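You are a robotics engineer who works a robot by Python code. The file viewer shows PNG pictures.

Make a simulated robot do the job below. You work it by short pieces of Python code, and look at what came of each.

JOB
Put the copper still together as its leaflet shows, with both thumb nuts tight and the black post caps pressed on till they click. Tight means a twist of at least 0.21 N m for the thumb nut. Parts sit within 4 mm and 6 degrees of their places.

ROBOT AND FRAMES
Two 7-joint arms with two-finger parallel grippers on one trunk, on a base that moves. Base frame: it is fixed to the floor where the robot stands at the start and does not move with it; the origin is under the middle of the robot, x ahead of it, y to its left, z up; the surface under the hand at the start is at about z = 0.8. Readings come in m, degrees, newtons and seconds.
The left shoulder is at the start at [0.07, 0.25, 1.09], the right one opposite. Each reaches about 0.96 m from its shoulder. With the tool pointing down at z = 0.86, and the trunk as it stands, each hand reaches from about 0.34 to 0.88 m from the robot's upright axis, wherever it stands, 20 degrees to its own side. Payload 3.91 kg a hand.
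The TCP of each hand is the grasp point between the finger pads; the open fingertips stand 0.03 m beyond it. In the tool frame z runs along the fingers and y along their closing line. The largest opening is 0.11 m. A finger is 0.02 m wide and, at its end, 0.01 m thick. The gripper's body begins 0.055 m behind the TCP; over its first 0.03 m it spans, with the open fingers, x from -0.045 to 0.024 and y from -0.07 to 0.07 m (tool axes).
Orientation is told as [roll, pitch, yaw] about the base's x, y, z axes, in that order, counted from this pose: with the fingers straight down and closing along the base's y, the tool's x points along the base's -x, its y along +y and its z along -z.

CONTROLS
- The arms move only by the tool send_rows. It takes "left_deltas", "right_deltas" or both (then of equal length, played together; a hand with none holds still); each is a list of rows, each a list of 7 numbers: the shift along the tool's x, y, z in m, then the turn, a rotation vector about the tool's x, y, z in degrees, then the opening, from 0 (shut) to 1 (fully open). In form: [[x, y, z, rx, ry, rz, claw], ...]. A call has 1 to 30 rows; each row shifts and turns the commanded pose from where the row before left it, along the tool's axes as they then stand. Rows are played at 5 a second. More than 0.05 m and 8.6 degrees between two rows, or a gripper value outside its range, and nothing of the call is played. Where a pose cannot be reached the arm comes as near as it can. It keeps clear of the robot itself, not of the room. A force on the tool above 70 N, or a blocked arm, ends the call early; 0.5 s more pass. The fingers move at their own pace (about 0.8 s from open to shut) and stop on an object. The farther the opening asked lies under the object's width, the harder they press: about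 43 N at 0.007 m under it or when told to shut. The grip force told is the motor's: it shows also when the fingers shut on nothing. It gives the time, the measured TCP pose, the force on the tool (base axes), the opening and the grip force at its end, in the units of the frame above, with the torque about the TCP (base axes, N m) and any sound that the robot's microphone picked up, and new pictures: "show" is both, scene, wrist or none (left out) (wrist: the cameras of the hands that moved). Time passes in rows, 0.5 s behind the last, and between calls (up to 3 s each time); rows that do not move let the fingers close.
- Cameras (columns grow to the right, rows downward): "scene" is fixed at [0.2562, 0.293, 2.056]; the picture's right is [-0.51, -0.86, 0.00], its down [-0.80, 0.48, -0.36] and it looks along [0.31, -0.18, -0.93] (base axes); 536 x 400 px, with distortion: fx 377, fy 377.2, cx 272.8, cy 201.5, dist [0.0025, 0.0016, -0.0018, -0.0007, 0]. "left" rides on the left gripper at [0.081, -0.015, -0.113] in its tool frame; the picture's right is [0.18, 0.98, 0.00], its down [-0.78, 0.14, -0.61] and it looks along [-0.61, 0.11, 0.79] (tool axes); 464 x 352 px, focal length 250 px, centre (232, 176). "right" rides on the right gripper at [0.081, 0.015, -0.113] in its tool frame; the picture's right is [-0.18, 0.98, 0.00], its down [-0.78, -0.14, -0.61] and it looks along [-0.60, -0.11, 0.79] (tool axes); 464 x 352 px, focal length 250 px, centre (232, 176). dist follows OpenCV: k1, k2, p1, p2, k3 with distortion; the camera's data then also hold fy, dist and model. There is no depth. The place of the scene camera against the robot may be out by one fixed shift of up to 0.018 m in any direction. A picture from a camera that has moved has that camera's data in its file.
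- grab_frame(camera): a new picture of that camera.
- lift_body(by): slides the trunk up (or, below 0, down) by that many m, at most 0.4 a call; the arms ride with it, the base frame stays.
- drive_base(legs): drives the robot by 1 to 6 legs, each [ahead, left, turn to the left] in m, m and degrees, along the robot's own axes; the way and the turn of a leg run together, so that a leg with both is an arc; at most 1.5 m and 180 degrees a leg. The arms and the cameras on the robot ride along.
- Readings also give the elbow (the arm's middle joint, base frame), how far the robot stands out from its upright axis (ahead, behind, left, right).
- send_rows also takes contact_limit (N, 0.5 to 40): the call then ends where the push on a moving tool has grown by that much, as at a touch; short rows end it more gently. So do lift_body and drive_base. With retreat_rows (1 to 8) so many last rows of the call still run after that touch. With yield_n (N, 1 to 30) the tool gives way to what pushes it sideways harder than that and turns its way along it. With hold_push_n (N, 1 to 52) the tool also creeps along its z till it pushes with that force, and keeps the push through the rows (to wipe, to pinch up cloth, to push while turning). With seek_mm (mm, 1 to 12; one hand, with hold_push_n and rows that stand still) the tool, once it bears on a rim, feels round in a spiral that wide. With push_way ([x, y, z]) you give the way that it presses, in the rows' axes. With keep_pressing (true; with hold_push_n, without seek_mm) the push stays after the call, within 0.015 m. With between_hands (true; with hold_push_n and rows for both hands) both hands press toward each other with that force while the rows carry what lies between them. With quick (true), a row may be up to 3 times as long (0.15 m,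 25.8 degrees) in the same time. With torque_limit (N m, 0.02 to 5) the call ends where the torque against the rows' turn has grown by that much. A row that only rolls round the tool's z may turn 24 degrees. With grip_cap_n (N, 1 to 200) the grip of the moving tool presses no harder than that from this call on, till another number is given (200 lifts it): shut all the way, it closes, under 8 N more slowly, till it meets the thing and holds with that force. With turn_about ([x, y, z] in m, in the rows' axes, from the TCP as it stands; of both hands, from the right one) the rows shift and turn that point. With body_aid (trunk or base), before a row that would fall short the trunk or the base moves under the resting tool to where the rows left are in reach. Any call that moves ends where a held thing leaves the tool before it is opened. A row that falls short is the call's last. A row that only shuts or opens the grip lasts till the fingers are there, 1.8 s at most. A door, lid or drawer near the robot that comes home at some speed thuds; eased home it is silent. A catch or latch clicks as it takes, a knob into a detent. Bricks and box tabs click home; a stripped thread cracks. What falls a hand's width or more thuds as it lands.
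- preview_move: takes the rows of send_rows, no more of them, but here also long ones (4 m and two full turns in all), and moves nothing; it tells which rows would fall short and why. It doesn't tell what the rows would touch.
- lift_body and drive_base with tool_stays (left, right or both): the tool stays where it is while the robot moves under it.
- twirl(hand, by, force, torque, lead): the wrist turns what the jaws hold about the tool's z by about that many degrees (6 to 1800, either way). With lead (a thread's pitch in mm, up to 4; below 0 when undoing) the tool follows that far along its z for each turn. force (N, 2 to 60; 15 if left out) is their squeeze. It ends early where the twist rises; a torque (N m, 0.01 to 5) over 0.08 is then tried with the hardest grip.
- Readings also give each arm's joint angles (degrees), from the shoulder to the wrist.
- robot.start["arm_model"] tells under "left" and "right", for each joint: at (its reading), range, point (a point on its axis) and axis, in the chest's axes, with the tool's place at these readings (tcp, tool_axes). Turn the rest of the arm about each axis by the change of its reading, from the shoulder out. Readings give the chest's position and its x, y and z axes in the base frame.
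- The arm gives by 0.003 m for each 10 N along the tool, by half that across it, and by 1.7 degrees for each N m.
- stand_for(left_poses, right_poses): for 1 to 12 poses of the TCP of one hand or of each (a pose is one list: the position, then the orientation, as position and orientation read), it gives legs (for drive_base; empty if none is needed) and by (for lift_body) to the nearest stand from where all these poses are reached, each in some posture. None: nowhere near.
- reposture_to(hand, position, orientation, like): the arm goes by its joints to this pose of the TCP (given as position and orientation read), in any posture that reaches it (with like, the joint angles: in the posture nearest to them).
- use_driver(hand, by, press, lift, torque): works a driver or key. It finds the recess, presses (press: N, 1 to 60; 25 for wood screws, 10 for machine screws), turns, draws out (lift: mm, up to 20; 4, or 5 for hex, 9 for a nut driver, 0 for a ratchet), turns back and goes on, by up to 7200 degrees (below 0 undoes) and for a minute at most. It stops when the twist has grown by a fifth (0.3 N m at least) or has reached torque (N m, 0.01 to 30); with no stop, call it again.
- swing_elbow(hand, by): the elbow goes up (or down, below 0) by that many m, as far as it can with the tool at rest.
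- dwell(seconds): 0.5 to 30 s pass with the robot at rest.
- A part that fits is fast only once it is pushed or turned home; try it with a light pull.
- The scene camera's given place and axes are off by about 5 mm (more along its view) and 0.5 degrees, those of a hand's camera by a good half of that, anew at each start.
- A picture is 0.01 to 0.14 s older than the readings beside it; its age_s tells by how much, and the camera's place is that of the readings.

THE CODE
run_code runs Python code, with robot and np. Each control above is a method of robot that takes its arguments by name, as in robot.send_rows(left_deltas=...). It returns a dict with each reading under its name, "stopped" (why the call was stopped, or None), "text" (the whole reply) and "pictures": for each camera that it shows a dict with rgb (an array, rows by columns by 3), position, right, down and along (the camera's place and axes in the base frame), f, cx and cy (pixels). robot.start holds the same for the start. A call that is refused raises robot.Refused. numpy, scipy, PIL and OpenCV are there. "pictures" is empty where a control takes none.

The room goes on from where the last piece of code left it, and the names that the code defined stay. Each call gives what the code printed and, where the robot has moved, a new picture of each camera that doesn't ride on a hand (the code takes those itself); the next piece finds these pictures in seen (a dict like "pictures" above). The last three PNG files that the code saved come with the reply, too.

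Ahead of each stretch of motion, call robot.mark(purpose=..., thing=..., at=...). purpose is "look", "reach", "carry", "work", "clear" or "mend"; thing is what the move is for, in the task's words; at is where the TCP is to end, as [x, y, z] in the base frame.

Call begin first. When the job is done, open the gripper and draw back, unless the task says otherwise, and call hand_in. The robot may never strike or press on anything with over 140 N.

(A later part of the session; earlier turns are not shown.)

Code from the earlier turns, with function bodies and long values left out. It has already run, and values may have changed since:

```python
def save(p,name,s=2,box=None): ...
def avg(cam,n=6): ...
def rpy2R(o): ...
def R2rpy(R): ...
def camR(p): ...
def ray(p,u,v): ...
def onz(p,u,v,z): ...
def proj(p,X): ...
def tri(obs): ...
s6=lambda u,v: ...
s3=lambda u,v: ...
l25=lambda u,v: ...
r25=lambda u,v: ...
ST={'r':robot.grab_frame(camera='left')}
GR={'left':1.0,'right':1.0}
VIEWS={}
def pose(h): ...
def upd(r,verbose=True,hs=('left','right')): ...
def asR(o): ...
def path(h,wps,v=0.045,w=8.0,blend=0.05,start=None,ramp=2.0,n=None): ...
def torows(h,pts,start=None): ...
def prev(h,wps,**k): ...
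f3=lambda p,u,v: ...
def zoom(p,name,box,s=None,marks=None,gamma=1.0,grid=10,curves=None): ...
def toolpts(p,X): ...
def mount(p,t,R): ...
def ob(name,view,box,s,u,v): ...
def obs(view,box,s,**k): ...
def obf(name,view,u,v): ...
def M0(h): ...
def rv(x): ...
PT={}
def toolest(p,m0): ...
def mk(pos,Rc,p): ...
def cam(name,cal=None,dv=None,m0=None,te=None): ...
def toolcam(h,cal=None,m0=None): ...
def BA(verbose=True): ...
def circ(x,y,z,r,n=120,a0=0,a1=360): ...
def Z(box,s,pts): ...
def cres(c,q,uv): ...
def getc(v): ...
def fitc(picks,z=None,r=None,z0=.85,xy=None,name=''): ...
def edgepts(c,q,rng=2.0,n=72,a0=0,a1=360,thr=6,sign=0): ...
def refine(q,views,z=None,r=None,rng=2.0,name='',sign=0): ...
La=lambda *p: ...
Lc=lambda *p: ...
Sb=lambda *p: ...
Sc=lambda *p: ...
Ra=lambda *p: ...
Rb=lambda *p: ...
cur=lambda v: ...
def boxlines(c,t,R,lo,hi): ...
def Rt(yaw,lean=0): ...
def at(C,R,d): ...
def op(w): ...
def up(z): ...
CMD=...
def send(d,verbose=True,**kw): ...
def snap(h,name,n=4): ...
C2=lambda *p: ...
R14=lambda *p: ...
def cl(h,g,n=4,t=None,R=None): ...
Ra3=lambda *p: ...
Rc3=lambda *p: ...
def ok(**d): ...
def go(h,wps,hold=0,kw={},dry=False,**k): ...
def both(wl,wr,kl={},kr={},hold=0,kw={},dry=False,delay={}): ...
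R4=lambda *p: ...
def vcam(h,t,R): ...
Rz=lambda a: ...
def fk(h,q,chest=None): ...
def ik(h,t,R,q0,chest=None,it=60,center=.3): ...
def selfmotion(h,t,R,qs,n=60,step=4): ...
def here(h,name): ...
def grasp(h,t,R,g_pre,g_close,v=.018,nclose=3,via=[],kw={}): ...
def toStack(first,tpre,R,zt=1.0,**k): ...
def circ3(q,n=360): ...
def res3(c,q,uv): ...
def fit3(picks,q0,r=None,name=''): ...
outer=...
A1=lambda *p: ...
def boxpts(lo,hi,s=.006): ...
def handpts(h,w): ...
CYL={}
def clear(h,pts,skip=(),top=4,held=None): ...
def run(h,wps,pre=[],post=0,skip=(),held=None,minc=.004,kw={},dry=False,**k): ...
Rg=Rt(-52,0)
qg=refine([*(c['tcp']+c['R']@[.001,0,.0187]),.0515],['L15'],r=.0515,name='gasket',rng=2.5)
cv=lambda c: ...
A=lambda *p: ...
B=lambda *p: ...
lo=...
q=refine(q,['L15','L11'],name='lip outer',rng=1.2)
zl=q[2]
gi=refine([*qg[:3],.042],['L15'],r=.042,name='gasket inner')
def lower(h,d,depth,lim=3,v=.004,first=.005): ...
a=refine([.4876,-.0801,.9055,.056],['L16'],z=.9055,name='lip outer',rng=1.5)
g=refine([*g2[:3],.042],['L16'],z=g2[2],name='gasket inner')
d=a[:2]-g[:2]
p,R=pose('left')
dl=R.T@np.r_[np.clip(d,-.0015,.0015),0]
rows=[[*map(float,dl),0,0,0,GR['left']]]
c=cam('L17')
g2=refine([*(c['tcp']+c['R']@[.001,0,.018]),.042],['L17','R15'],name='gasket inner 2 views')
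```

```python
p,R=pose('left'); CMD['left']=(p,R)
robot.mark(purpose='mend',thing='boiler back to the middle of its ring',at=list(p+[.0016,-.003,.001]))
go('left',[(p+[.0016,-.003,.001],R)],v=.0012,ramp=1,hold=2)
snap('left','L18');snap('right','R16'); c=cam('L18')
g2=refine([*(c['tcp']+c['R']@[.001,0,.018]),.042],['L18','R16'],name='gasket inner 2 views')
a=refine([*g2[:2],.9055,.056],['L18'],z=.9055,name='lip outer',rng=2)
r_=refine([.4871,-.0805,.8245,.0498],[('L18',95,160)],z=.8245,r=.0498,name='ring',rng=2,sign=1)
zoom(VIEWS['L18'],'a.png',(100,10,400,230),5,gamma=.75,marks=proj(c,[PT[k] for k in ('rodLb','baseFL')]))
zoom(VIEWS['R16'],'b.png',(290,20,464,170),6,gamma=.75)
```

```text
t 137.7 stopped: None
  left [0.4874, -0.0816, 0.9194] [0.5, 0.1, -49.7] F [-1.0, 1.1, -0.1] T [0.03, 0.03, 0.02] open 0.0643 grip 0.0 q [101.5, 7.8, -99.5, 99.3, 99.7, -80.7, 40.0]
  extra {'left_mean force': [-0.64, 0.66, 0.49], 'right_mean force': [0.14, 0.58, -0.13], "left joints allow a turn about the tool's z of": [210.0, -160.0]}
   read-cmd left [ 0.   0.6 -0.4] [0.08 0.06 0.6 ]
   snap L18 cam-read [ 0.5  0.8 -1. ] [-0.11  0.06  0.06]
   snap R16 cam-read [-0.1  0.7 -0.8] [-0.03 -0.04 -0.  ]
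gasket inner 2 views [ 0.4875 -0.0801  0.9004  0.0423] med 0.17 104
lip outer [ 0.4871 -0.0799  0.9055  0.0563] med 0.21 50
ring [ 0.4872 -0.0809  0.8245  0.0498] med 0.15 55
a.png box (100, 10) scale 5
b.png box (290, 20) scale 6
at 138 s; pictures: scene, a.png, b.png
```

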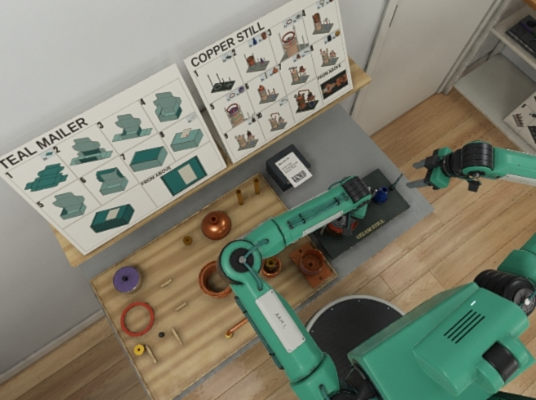

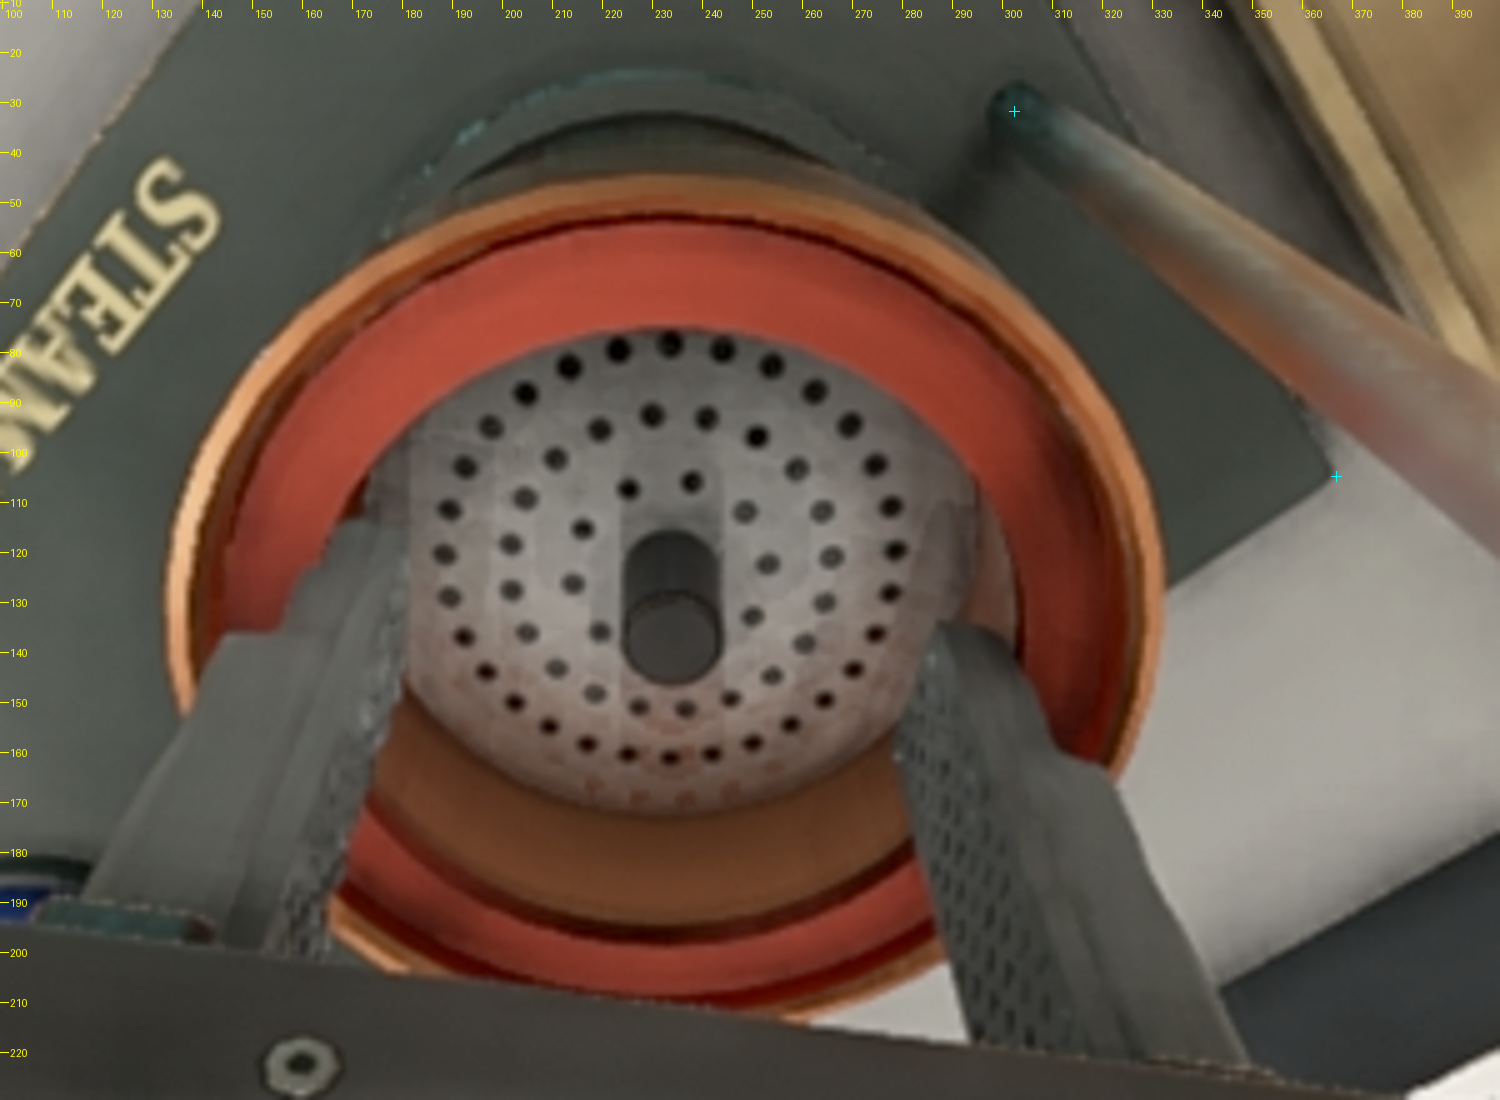

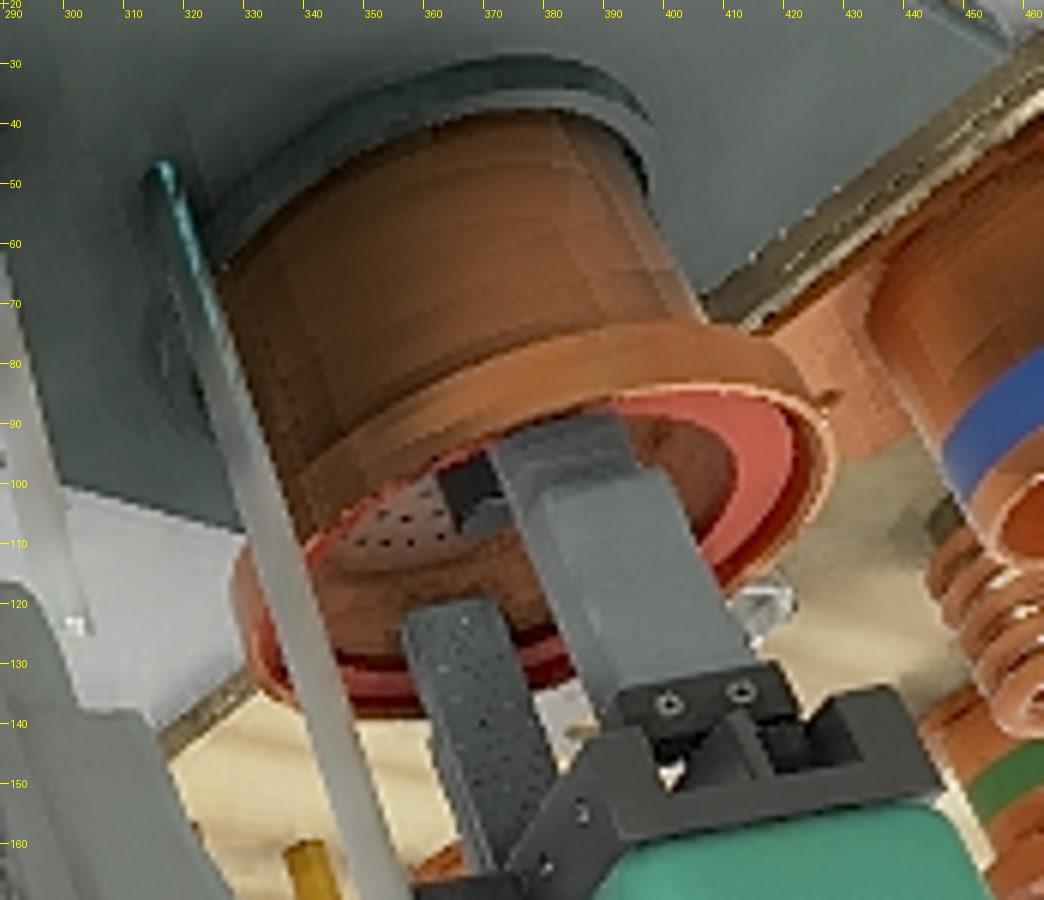

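```python
def forearm(h,pts):
    q=np.array(ST['r'][h+'_joint angles']); best=(9,); segs=[]
    for i,(p,R,g) in enumerate(pts):
        q,e,mg,el=ik(h,p,R,q,it=12,center=.1); w=p-.19*R[:,2]; X=np.linspace(el,w,25); segs.append(np.r_[X,np.linspace(w,p,10)])
        for k,(x,y,r,z0,z1) in CYL.items():
            d=np.hypot(np.maximum(np.hypot(X[:,0]-x,X[:,1]-y)-r,0),np.maximum(X[:,2]-z1,0)).min()-.05
            if d<best[0]: best=(d,k,i)
    print('forearm',h,round(best[0]*1e3),best[1:],'end q',q.round(0),'elbow',el.round(2)); return best[0],segs
def run2(L,Rr,minc=.004,dry=False,kw={}):
    """L, Rr: dict(wps,pre,post,delay,skip,held,k)"""
    d={};S={}; c=9
    for h,o in (('left',L),('right',Rr)):
        g0=GR[h]; pre=[[0,0,0,0,0,0,g0]]*o.get('delay',0)+[[0,0,0,0,0,0,g] for g in o.get('pre',[])]
        st=(*pose(h),pre[-1][6] if pre else g0)
        pts=path(h,o['wps'],start=st,**o.get('k',{})); c=min(c,clear(h,pts,o.get('skip',()),held=o.get('held'))); f,sg=forearm(h,pts); c=min(c,f)
        S[h]=[sg[0]]*len(pre)+sg
        d[h]=pre+torows(h,pts)+[[0,0,0,0,0,0,g] for g in o.get('post',[])]
    n=max(map(len,d.values()))
    for h in d: d[h]+=[[0,0,0,0,0,0,d[h][-1][6]]]*(n-len(d[h])); S[h]+=[S[h][-1]]*(n-len(S[h]))
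    gap=min(np.linalg.norm(a[:,None]-b[None],axis=2).min() for a,b in zip(S['left'],S['right'])); print('rows',n,'arms apart',round(gap,3))
    ok(**d)
    if c<minc or gap<.19: raise RuntimeError('clearance')
    if not dry: return send(d,**kw)
p,R=pose('left'); Rc=Rt(-30,0); Rfu=Rt(8,25); Cfu=np.array([.524,.0826,.852])
Lp=dict(pre=[op(.052)],wps=[(p+[0,0,.04],R,op(.048)),([.385,-.08,.985],Rg),([.385,.06,1.0],Rg),([.49,.30,1.0],Rc),([.521,.3596,.975],Rc),([.521,.3596,.94],Rc)],k=dict(v=[.02,.035,.045,.045,.03,.02],blend=[.02,.03,.06,.06,.02]),skip=('boiler',))
Rp=dict(delay=8,wps=[([.43,-.22,1.10],Rt(20,25)),([.41,-.03,1.10],Rfu,op(.066)),([.46,.075,1.0],Rfu),(at(Cfu,Rfu,.02+.055),Rfu)],k=dict(v=[.04,.045,.04,.025],blend=[.06,.06,.04]))
robot.mark(purpose='reach',thing='column (left hand) and funnel (right hand)',at=[.521,.36,.89])
run2(Lp,Rp)
snap('left','L19');snap('right','R17')
c=cam('L19'); qc=refine([.5212,.3596,.8885,.056],['L19','L0'],name='column lip',rng=2.5)
zoom(VIEWS['L19'],'a.png',(100,0,400,220),5,gamma=.8,curves=[proj(c,circ(*qc,n=60))])
c=cam('R17'); qf=refine([.524,.0826,.854,.024],['R17','R0','R3'],name='funnel',rng=1.5)
zoom(VIEWS['R17'],'b.png',(120,0,360,200),6,gamma=.9,curves=[proj(c,circ(*qf,n=40))])
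```

```text
clearance left [('rodRc', 6, 'box', 2), ('rodLc', 8, 'body', 3), ('rodR', 13, 'box', 2), ('rodL', 14, 'body', 3)]
forearm left 28 ('rodL', 0) end q [ 105.   66. -102.  112.   96.  -89.   15.] elbow [0.24 0.61 1.13]
clearance right [('rodLc', 4, 'fing', 10), ('rodL', 11, 'fing', 10), ('coil', 38, 'fing', 16), ('funnel', 40, 'fing', 16)]
forearm right 43 ('rodL', 16) end q [ 110.    6. -108.  111. -103.   71.  -80.] elbow [ 0.45 -0.28  1.22]
rows 25 arms apart 0.227
Traceback (most recent call last):
  File "code50", line 29, in <module>
    run2(Lp,Rp)
    ~~~~^^^^^^^
  File "code50", line 23, in run2
    if c<minc or gap<.19: raise RuntimeError('clearance')
                          ^^^^^^^^^^^^^^^^^^^^^^^^^^^^^^^
RuntimeError: clearance
at 138 s; pictures: scene
```

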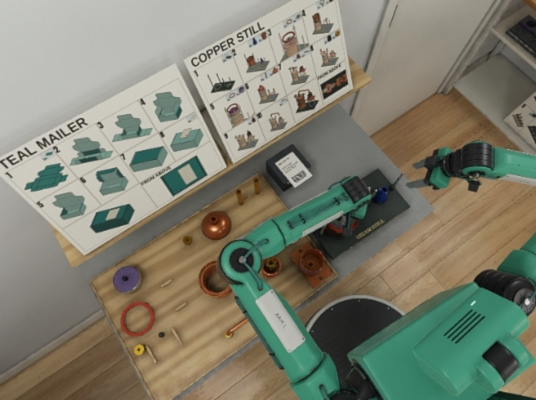

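```python
Lp['wps'][0]=(p+[0,0,.036],Rt(-53,0),op(.048))
Rp=dict(delay=8,wps=[([.43,-.22,1.10],Rt(20,25)),([.405,.03,1.11],Rfu,op(.066)),([.45,.085,1.0],Rfu),(at(Cfu,Rfu,.02+.055),Rfu)],k=dict(v=[.04,.045,.04,.025],blend=[.06,.06,.04]))
run2(Lp,Rp)
snap('left','L19');snap('right','R17')
c=cam('L19'); qc=refine([.5212,.3596,.8885,.056],['L19','L0'],name='column lip',rng=2.5)
zoom(VIEWS['L19'],'a.png',(100,0,400,220),5,gamma=.8,curves=[proj(c,circ(*qc,n=60))])
c=cam('R17'); qf=refine([.524,.0826,.854,.024],['R17','R0','R3'],name='funnel',rng=1.5)
zoom(VIEWS['R17'],'b.png',(120,0,360,200),6,gamma=.9,curves=[proj(c,circ(*qf,n=40))])
```

```text
clearance left [('rodRc', 6, 'box', 0), ('rodLc', 9, 'body', 3), ('rodR', 13, 'box', 0), ('rodL', 15, 'body', 3)]
forearm left 28 ('rodL', 0) end q [ 105.   66. -102.  112.   96.  -89.   15.] elbow [0.24 0.61 1.13]
clearance right [('rodLc', 16, 'body', 17), ('rodL', 23, 'body', 17), ('coil', 38, 'fing', 17), ('funnel', 40, 'fing', 17)]
forearm right 44 ('rodL', 17) end q [ 111.    6. -109.  111. -102.   70.  -80.] elbow [ 0.45 -0.28  1.23]
rows 26 arms apart 0.227
t 144.3 stopped: None
  left [0.519, 0.3618, 0.9367] [-0.6, 0.0, -30.0] F [0.2, -0.9, 0.3] T [0.02, 0.0, 0.0] open 0.0476 grip 0.0 q [103.7, 66.7, -100.5, 112.4, 96.0, -89.8, 15.2]
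  right [0.4934, 0.0798, 0.9197] [-0.3, -25.1, 8.0] F [0.0, -0.2, -0.8] T [0.02, -0.01, 0.0] open 0.0657 grip 0.0 q [111.4, 6.2, -109.1, 111.9, -102.1, 70.4, -79.0]
  extra {"left joints allow a turn about the tool's z of": [180.0, -150.0], "right joints allow a turn about the tool's z of": [270.0, -90.0]}
   read-cmd left [-6.6  3.1 -3.2] [-0.44  0.37  0.6 ]
   read-cmd right [ 1.3  1.1 -2.2] [-0.17  0.05 -0.23]
   snap L19 cam-read [ 0.2 -0.9 -0.5] [0.24 0.03 0.07]
   snap R17 cam-read [-0.4 -0.7 -0.4] [ 0.06  0.05 -0.  ]
column lip [0.523  0.3595 0.8856 0.0559] med 0.24 104
a.png box (100, 0) scale 5
funnel [0.5245 0.0825 0.8547 0.023 ] med 0.18 175
b.png box (120, 0) scale 6
at 144 s; pictures: scene, a.png, b.png
```

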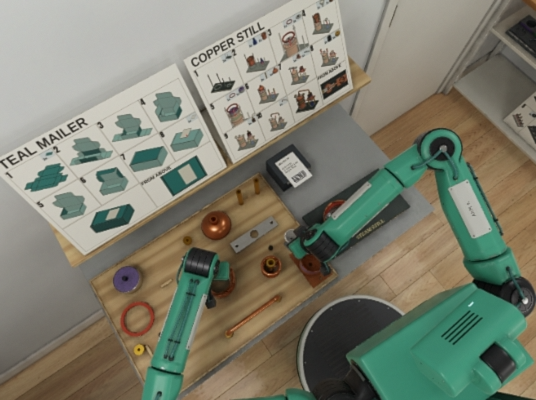

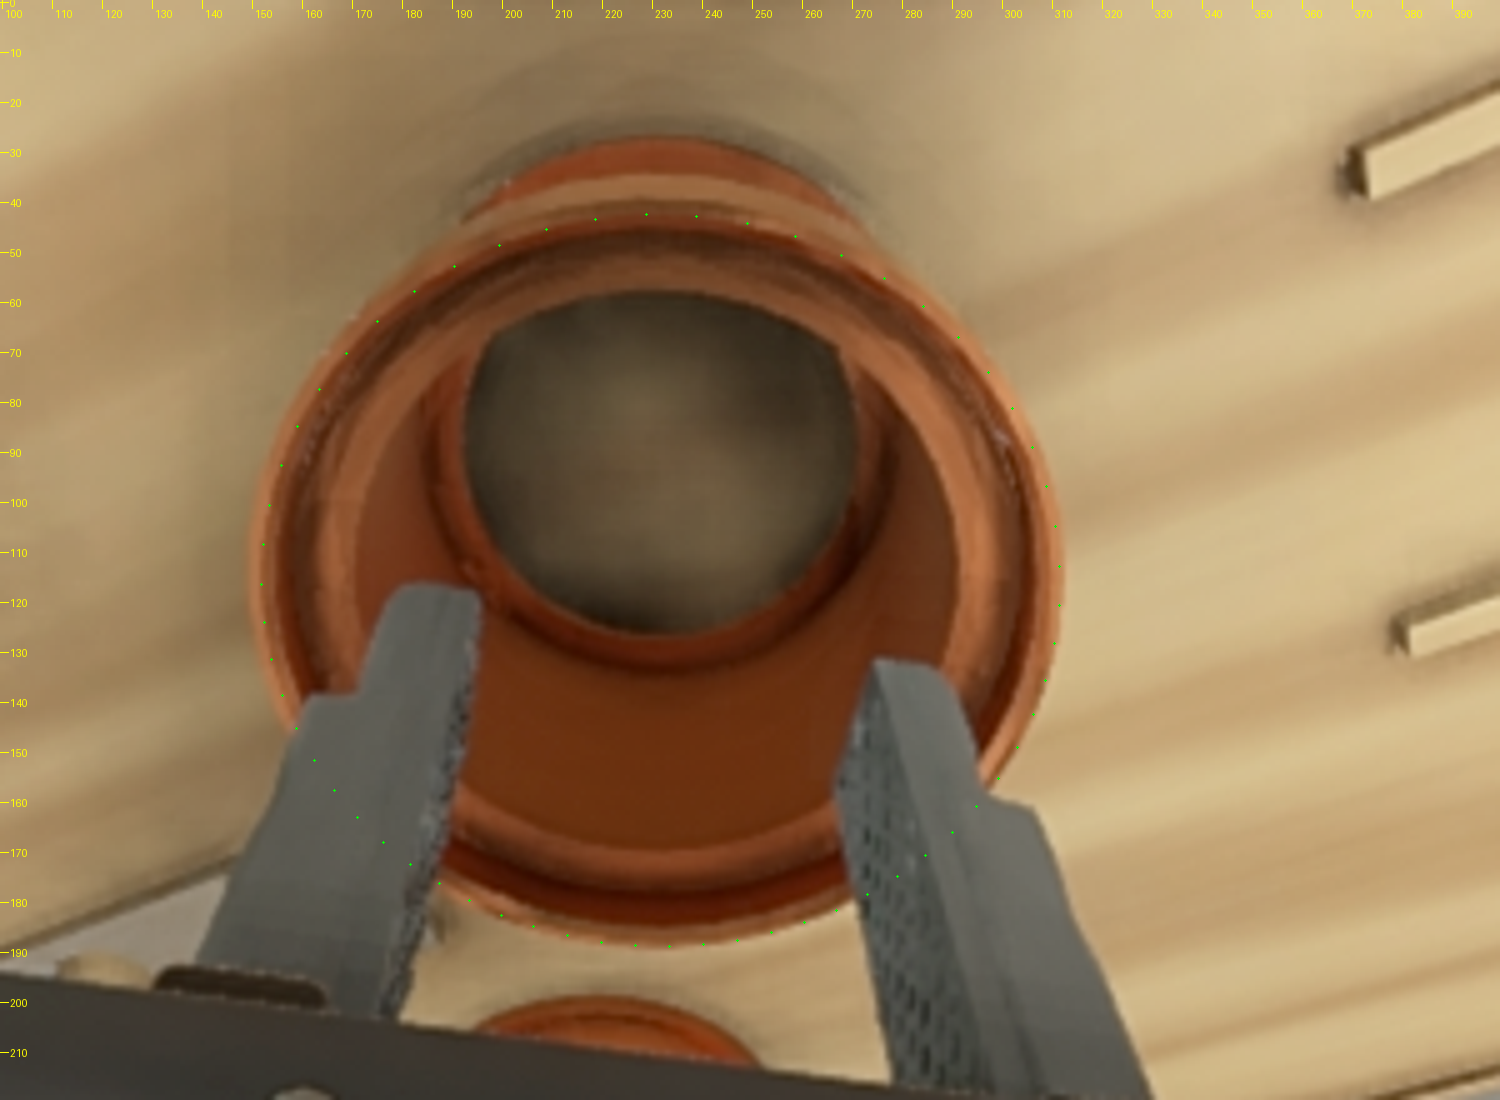

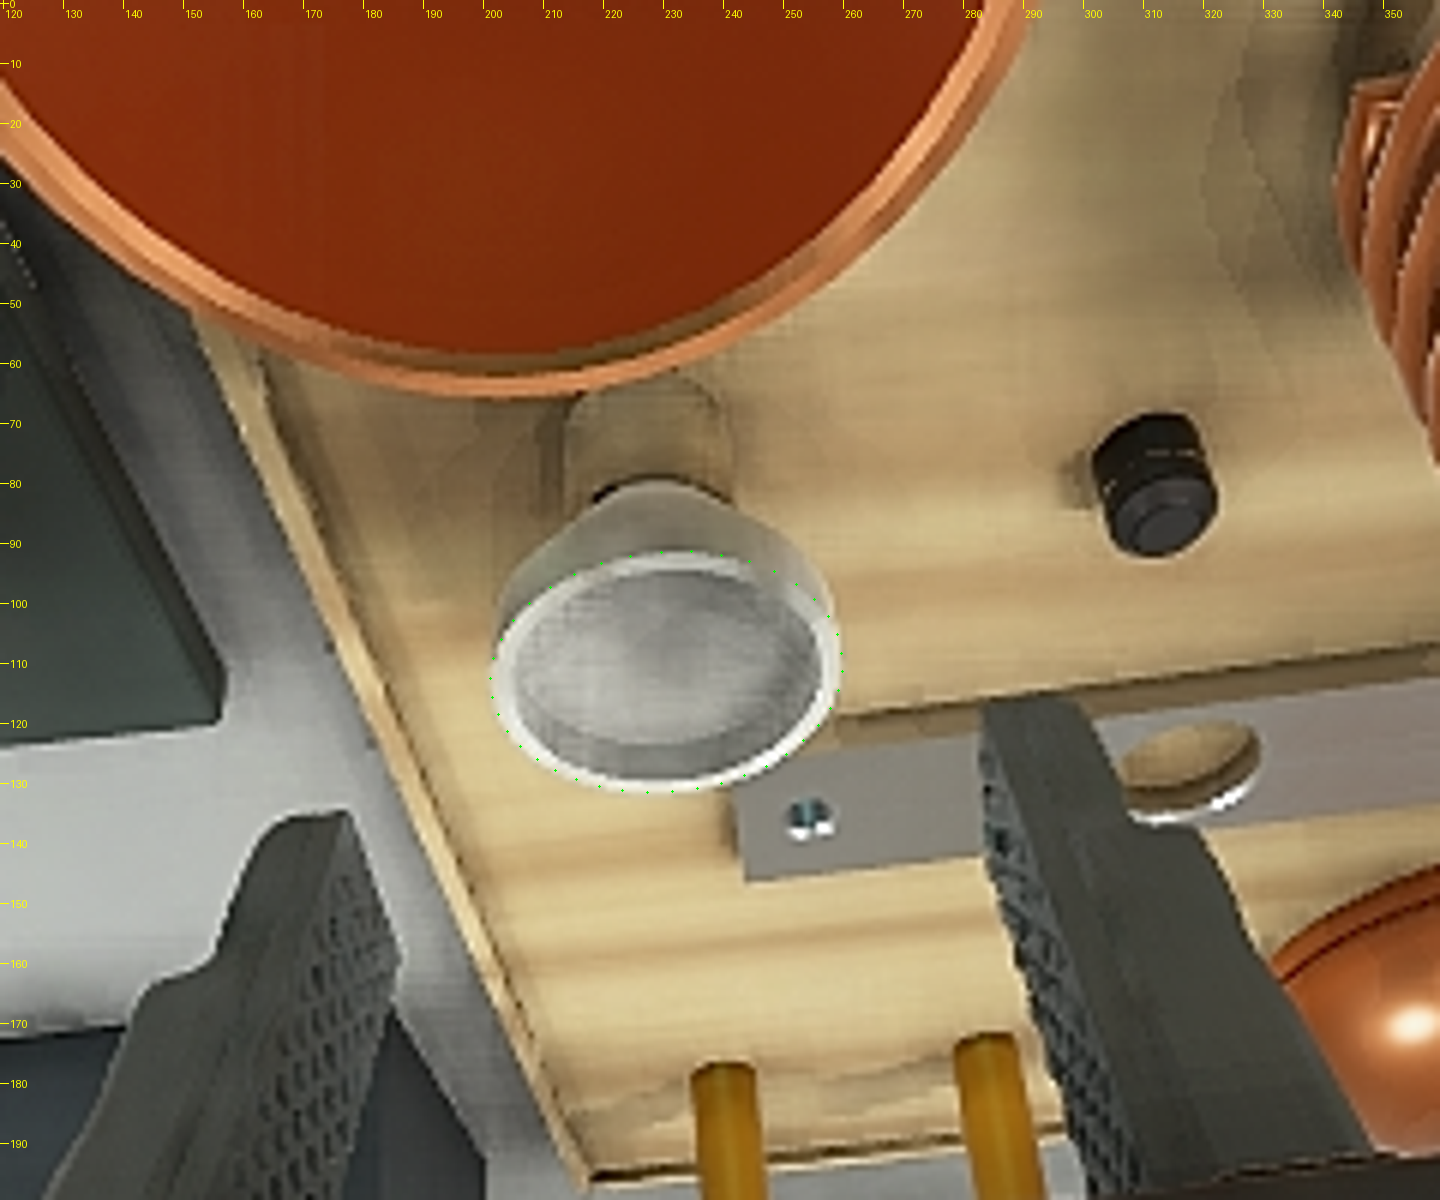

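```python
A=lambda *p:Z((100,0),5,p)
qb=fitc({'L19':A((355,570),(660,291),(958,560),(660,850),(480,345),(850,352),(480,805),(820,815))},r=.044,z0=.878,name='bore')
qb=refine(qb,['L19'],r=.044,name='bore',rng=1.5)
ql=fitc({'L19':A((462,430),(660,634),(858,430),(520,580),(810,570),(490,335),(838,345))},xy=qb[:2],z0=.81,name='ledge inner')
tl=np.array([qb[0],qb[1],qb[2]+.009])-here('left','L19')
tr=at([.5245,.0825,.851],Rfu,.021)-here('right','R17')
robot.mark(purpose='reach',thing='column (left hand) and funnel (right hand)',at=list(tr))
run2(dict(wps=[(tl,Rc,op(.056))],post=[op(.056)]+[op(.076)]*3,k=dict(v=.018),skip=('column',)),dict(wps=[(tr,Rfu,op(.058))],post=[op(.058)]+[op(.042)]*3,k=dict(v=.018),skip=('funnel',)),minc=.003)
snap('left','L20');snap('right','R18')
c=cam('L20'); qb2=refine(qb,['L20'],r=.044,name='bore',rng=3); print(c['R'].T@(qb2[:3]-c['tcp']))
zoom(VIEWS['L20'],'a.png',(100,10,400,230),4,gamma=.8,curves=[proj(c,circ(*qb2,n=60))])
c=cam('R18'); qf2=refine(qf,['R18'],z=qf[2],name='funnel',rng=3); print(qf2[:3]-c['tcp'])
zoom(VIEWS['R18'],'b.png',(120,30,360,220),5,gamma=.9,curves=[proj(c,circ(*qf2,n=40))])
```

```text
bore [0.5209 0.3598 0.8782 0.044 ] rms 0.58
bore [0.5209 0.3596 0.8771 0.044 ] med 0.14 60
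ledge inner [0.5209 0.3596 0.812  0.0372] rms 0.28
clearance left [('coil', 93, 'body', 4), ('coiltop', 100, 'body', 4), ('shelf', 116, 'wrist', 3), ('pipeB', 117, 'fing', 4)]
forearm left 137 ('column', 4) end q [  99.   66. -103.  112.   92.  -84.   16.] elbow [0.25 0.61 1.11]
clearance right [('rodLc', 17, 'body', 3), ('rodL', 23, 'body', 5), ('cond', 29, 'cam', 5), ('coil', 33, 'body', 5)]
forearm right -1 ('rodL', 5) end q [ 106.    5. -113.  108. -107.   67.  -80.] elbow [ 0.46 -0.27  1.19]
rows 10 arms apart 0.279
Traceback (most recent call last):
  File "code52", line 9, in <module>
    run2(dict(wps=[(tl,Rc,op(.056))],post=[op(.056)]+[op(.076)]*3,k=dict(v=.018),skip=('column',)),dict(wps=[(tr,Rfu,op(.058))],post=[op(.058)]+[op(.042)]*3,k=dict(v=.018),skip=('funnel',)),minc=.003)
    ~~~~^^^^^^^^^^^^^^^^^^^^^^^^^^^^^^^^^^^^^^^^^^^^^^^^^^^^^^^^^^^^^^^^^^^^^^^^^^^^^^^^^^^^^^^^^^^^^^^^^^^^^^^^^^^^^^^^^^^^^^^^^^^^^^^^^^^^^^^^^^^^^^^^^^^^^^^^^^^^^^^^^^^^^^^^^^^^^^^^^^^^^^^^^^^^^^^^
  File "code50", line 23, in run2
    if c<minc or gap<.19: raise RuntimeError('clearance')
                          ^^^^^^^^^^^^^^^^^^^^^^^^^^^^^^^
RuntimeError: clearance
at 144 s; pictures: scene
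```

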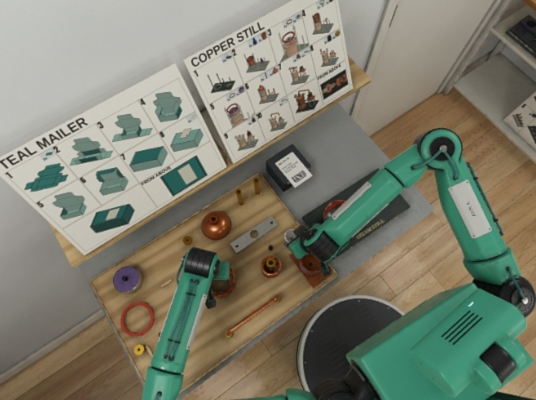

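```python
import io,contextlib
def quiet(f,*a,**k):
    with contextlib.redirect_stdout(io.StringIO()): return f(*a,**k)
for yaw in (8,-10,-25):
    for lean in (25,30,35):
        R=Rt(yaw,lean); pts=path('right',[(at([.5245,.0825,.851],R,.021),R,op(.058))],v=.018)
        print(yaw,lean,end=' '); clear('right',pts,skip=('funnel',),top=2); print('     forearm',round(quiet(forearm,'right',pts)[0]*1e3))
print(ST['r']['right_elbow'])
```

```text
8 25 clearance right [('rodLc', 17, 'body', 3), ('rodL', 23, 'body', 5)]
     forearm -1
8 30 clearance right [('cond', 17, 'cam', 5), ('rodLc', 17, 'body', 2)]
     forearm 7
8 35 clearance right [('cond', 7, 'cam', 5), ('rodLc', 17, 'body', 1)]
     forearm 16
-10 25 clearance right [('rodLc', 18, 'body', 0), ('coil', 20, 'body', 5)]
     forearm 5
-10 30 clearance right [('coil', 15, 'body', 5), ('rodLc', 19, 'body', 0)]
     forearm 12
-10 35 clearance right [('coil', 11, 'body', 5), ('cond', 12, 'cam', 5)]
     forearm 19
-25 25 clearance right [('rodLc', 19, 'body', 0), ('coil', 20, 'body', 6)]
     forearm 8
-25 30 clearance right [('coil', 13, 'body', 6), ('coiltop', 17, 'body', 6)]
     forearm 14
-25 35 clearance right [('coil', 7, 'body', 6), ('coiltop', 11, 'body', 6)]
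     forearm 19
[0.4431, -0.275, 1.2307]
at 144 s; pictures: none, as the robot has not moved
```

```python
Rfu=Rt(-4,32)
tr=at([.5245,.0825,.851],Rfu,.021)-here('right','R17')
run2(dict(wps=[(tl,Rc,op(.056))],post=[op(.056)]+[op(.076)]*3,k=dict(v=.018),skip=('column',)),dict(wps=[(tr-.025*Rfu[:,2],Rfu,op(.062)),(tr,Rfu,op(.058))],post=[op(.058)]+[op(.042)]*3,k=dict(v=.018,w=6,blend=.01),skip=('funnel',)),minc=.003)
snap('left','L20');snap('right','R18')
c=cam('L20'); qb2=refine(qb,['L20'],r=.044,name='bore',rng=3); print(c['R'].T@(qb2[:3]-c['tcp']))
zoom(VIEWS['L20'],'a.png',(100,10,400,230),4,gamma=.8,curves=[proj(c,circ(*qb2,n=60))])
c=cam('R18'); qf2=refine(qf,['R18'],z=qf[2],name='funnel',rng=3); print(qf2[:3]-c['tcp'])
zoom(VIEWS['R18'],'b.png',(120,30,360,220),5,gamma=.9,curves=[proj(c,circ(*qf2,n=40))])
```

```text
clearance left [('coil', 93, 'body', 4), ('coiltop', 100, 'body', 4), ('shelf', 116, 'wrist', 3), ('pipeB', 117, 'fing', 4)]
forearm left 137 ('column', 4) end q [  99.   66. -103.  112.   92.  -84.   16.] elbow [0.25 0.61 1.11]
clearance right [('cond', 14, 'cam', 5), ('coil', 18, 'body', 5), ('rodLc', 19, 'body', 0), ('rodL', 26, 'body', 0)]
forearm right 14 ('rodL', 5) end q [ 107.    1. -115.  108. -112.   74.  -63.] elbow [ 0.46 -0.24  1.2 ]
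rows 10 arms apart 0.276
t 151.4 stopped: None
  left [0.5232, 0.3596, 0.8844] [0.1, 0.0, -29.9] F [0.2, 0.0, -1.8] T [0.06, -0.05, -0.03] open 0.0676 grip 0.1 q [98.8, 66.1, -103.1, 112.4, 91.0, -83.9, 15.9]
  right [0.5131, 0.0839, 0.8709] [-0.1, -32.1, -3.9] F [-0.2, -0.7, 0.6] T [0.02, 0.02, -0.02] open 0.0448 grip 17.5 q [107.5, 0.5, -115.1, 108.5, -112.1, 73.8, -61.9]
  extra {'left_mean force': [-0.35, -1.01, -0.47], 'right_mean force': [0.08, -0.16, 0.34], "left joints allow a turn about the tool's z of": [180.0, -150.0], "right joints allow a turn about the tool's z of": [270.0, -110.0]}
   read-cmd left [-4.5  2.5 -5.1] [-0.36  0.32  0.7 ]
   read-cmd right [ 0.7  1.2 -0.4] [-0.26 -0.05 -0.19]
   snap L20 cam-read [ 0.5 -0.8  1. ] [ 0.07 -0.17 -0.07]
   snap R18 cam-read [-1.  -1.2 -2.3] [-0.01 -0.17  0.05]
bore [0.5221 0.361  0.8769 0.044 ] med 0.1 50
[0.0022 0.0008 0.008 ]
a.png box (100, 10) scale 4
funnel [0.5237 0.0828 0.8547 0.0223] med 0.28 61
[ 0.011  -0.0005 -0.0152]
b.png box (120, 30) scale 5
at 155 s; pictures: scene, a.png, b.png
```

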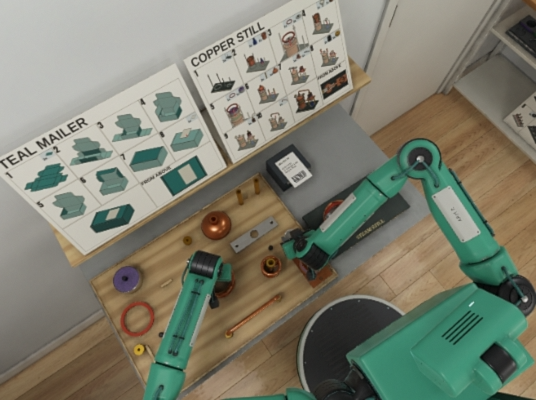

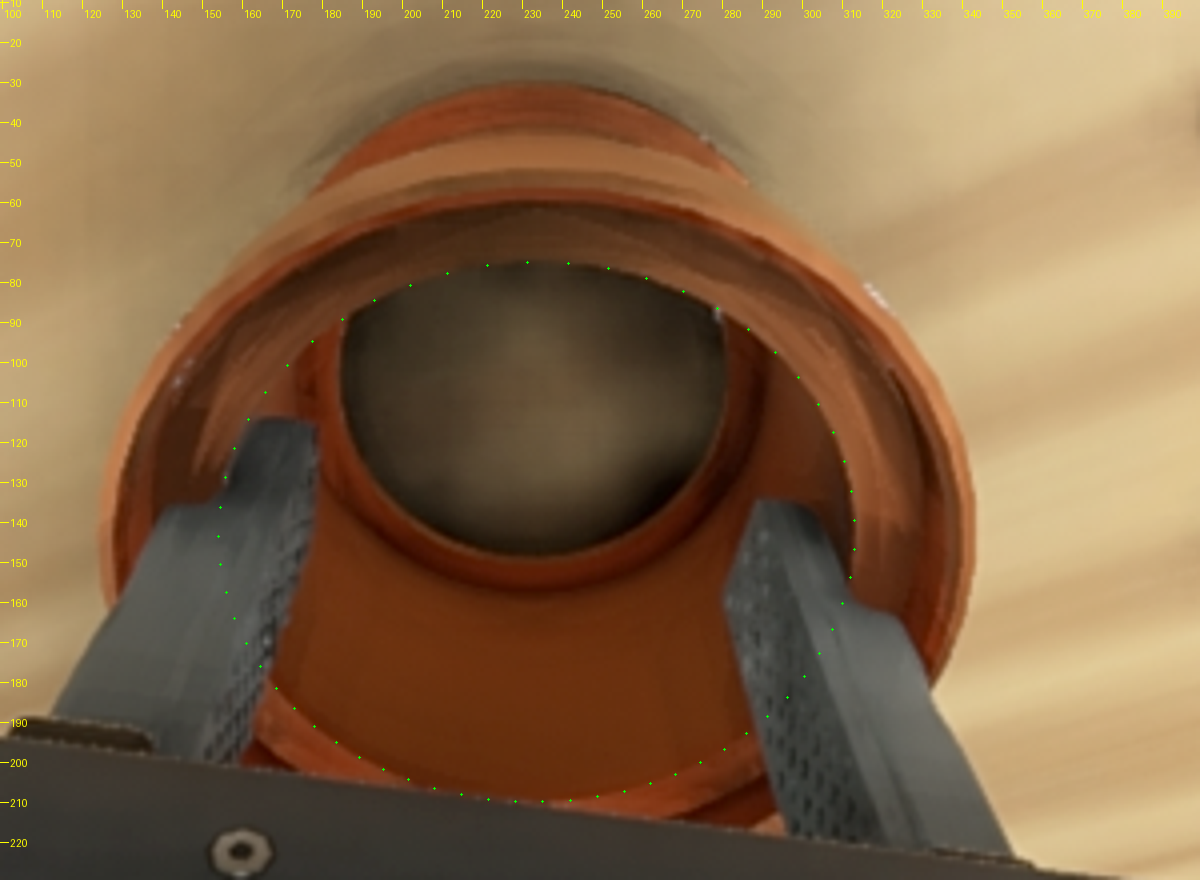

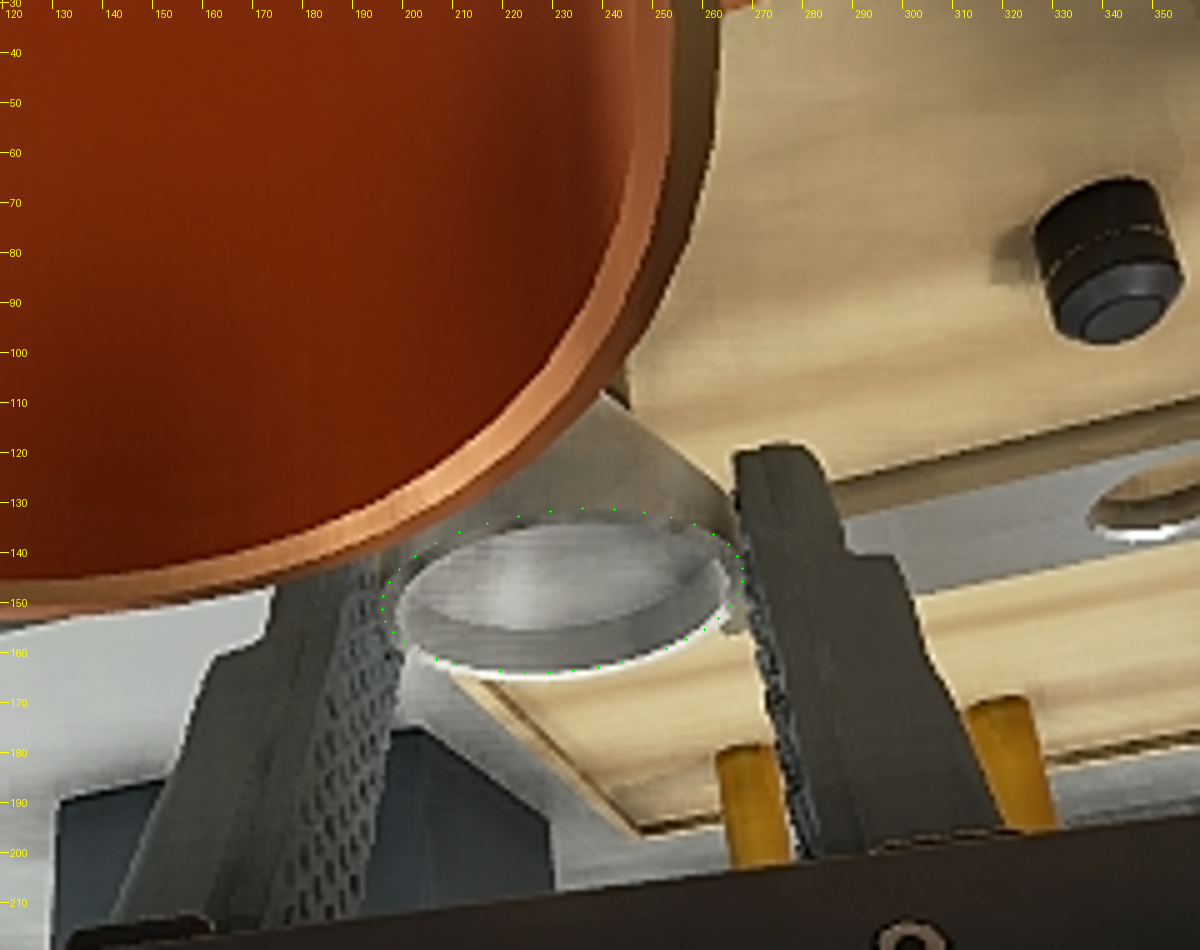

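```python
p,R=pose('right'); offU=np.array([.011,-.0005,-.0152]); FM=np.array([.4958,-.266,.8855])
tpre=FM+[0,0,.057]-offU
heldU=(np.r_[circ(0,0,0,.023,16),circ(0,0,-.047,.005,8)]+offU)@Rfu
robot.mark(purpose='carry',thing='funnel into the flask',at=list(FM+[0,0,.025]-offU))
wps=[(p+[0,0,.045],Rfu),([.455,.09,1.0],Rfu),([.415,.04,1.11],Rfu),([.425,-.15,1.12],Rfu),([.465,-.265,1.07],Rfu),(tpre+[0,0,.035],Rfu),(tpre,Rfu)]
K=dict(v=[.015,.035,.045,.045,.04,.03,.015],blend=[.01,.04,.05,.05,.04,.015])
forearm('right',path('right',wps,**K))
run('right',wps,held=heldU,skip=('funnel',),**K)
snap('right','R19'); c=cam('R19')
qf2=refine([*(c['tcp']+offU),.0225],['R19'],z=c['tcp'][2]+offU[2],name='funnel',rng=3); print(qf2[:3]-c['tcp'])
zoom(VIEWS['R19'],'b.png',(130,20,330,190),7,gamma=.9,curves=[proj(c,circ(*qf2,n=40)),proj(c,circ(*FM,.0107,n=30))],marks=proj(c,[PT[k] for k in ('post1','post2','foot1','foot2')]+[qf2[:3]-[0,0,z] for z in (.03,.04,.05)]))
```

```text
forearm right 18 ('rodL', 0) end q [ 111.   65. -108.  138. -115.   77.  -99.] elbow [ 0.25 -0.6   1.15]
clearance right [('flask', 9, 'held', 22), ('post1', 18, 'fing', 22), ('cond', 19, 'cam', 0), ('post2', 20, 'fing', 22)]
t 161.6 stopped: None
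  right [0.4868, -0.2659, 0.9556] [0.2, -31.7, -4.1] F [0.6, 0.4, 0.0] T [0.02, 0.02, 0.05] open 0.0448 grip 17.1 q [111.5, 64.7, -108.8, 138.0, -115.0, 76.9, -99.1]
  extra {"right joints allow a turn about the tool's z of": [280.0, -80.0]}
   read-cmd right [ 1.5  1.2 -0.9] [-0.07  0.24 -0.18]
   snap R19 cam-read [-2.1 -0.6 -0.8] [ 0.05 -0.13  0.01]
funnel [ 0.4966 -0.2662  0.9401  0.0218] med 0.25 65
[ 0.0108 -0.     -0.0152]
b.png box (130, 20) scale 7
at 164 s; pictures: scene, b.png
```

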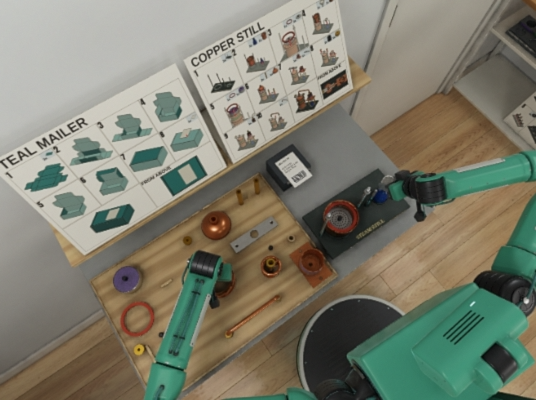

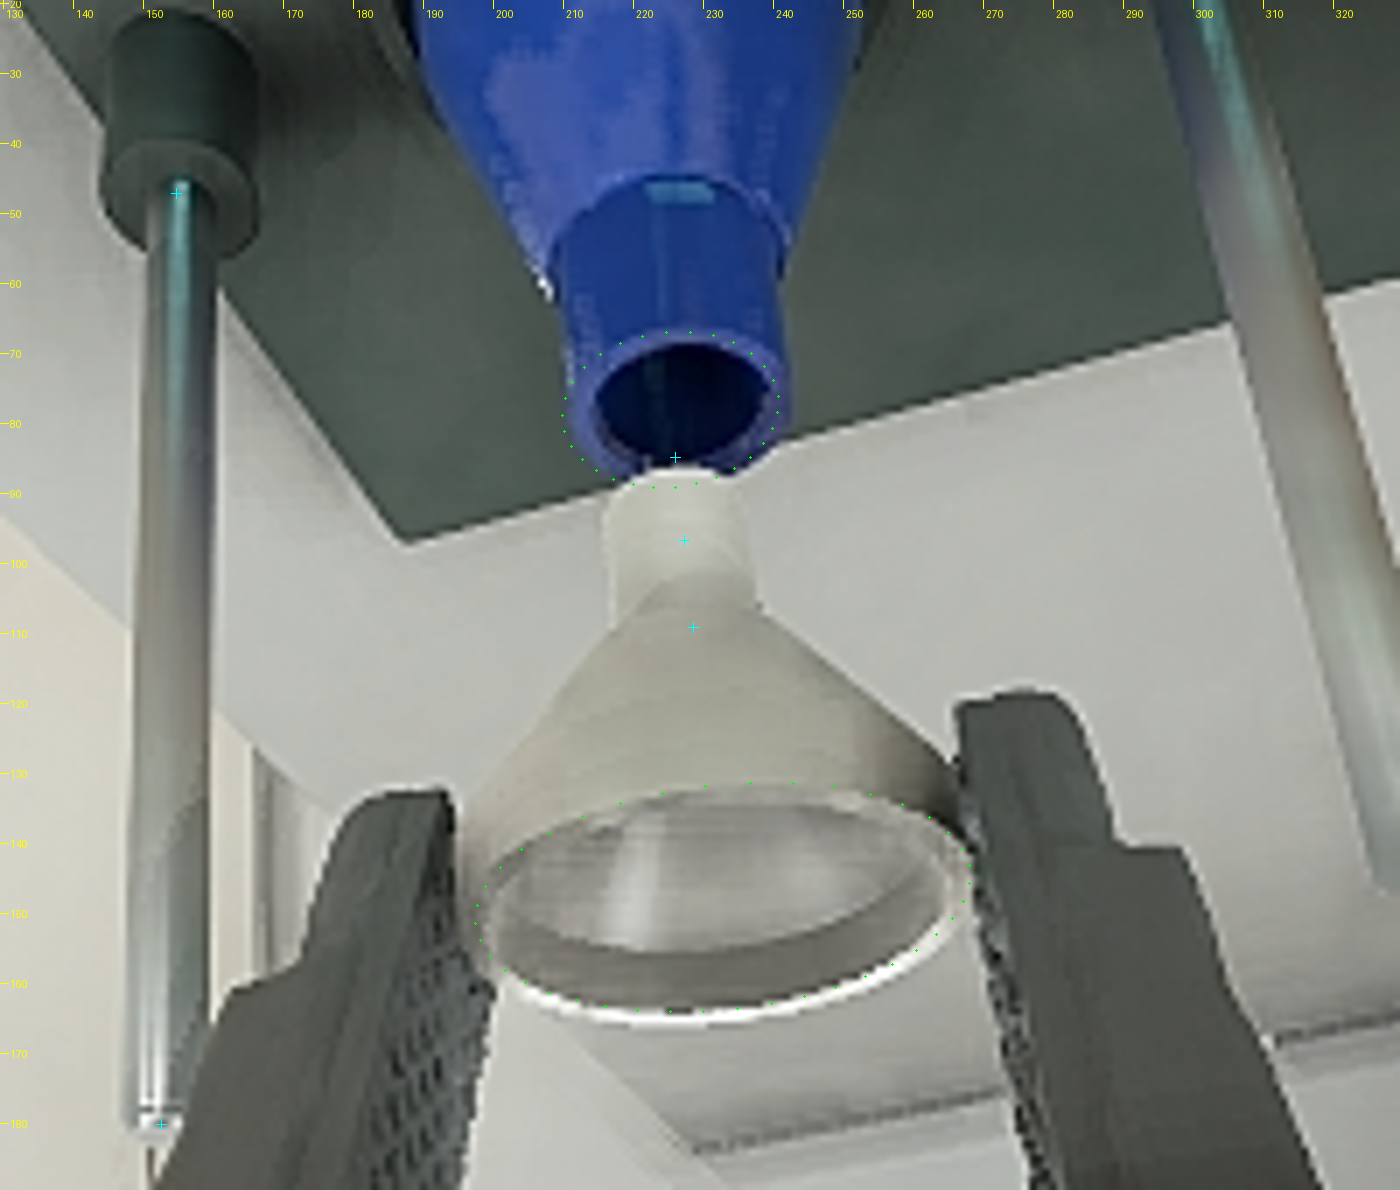

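```python
lower('right',[-.0012,.0012],.036,lim=2.5)
snap('right','R20'); c=cam('R20'); print(c['tcp']+offU)
zoom(VIEWS['R20'],'b.png',(130,20,330,190),6,gamma=.9)
```

```text
t 168.5 stopped: stopped in row 10 (right hand): the force on the tool changed by as much as was asked; the commanded pose now lies on the row's line, as far along as the tool got
  right [0.4846, -0.266, 0.9272] [0.2, -31.6, -4.1] F [0.6, -0.4, 0.7] T [-0.01, -0.01, -0.02] open 0.0448 grip 17.0 q [107.7, 64.6, -110.3, 138.4, -120.0, 75.5, -97.1]
  extra {"right joints allow a turn about the tool's z of": [280.0, -80.0], 'stopped in row 10 (right hand)': "the force on the tool changed by as much as was asked; the commanded pose now lies on the row's line, as far along as the tool got"}
   read-cmd right [-1.  -1.3  7.6] [0.01 0.1  0.  ]
moved [ -2.2  -0.1 -28.4]
   snap R20 cam-read [-1.4 -0.9  1. ] [-0.02 -0.03  0.  ]
[ 0.4949 -0.267   0.9125]
b.png box (130, 20) scale 6
at 171 s; pictures: scene, b.png
```

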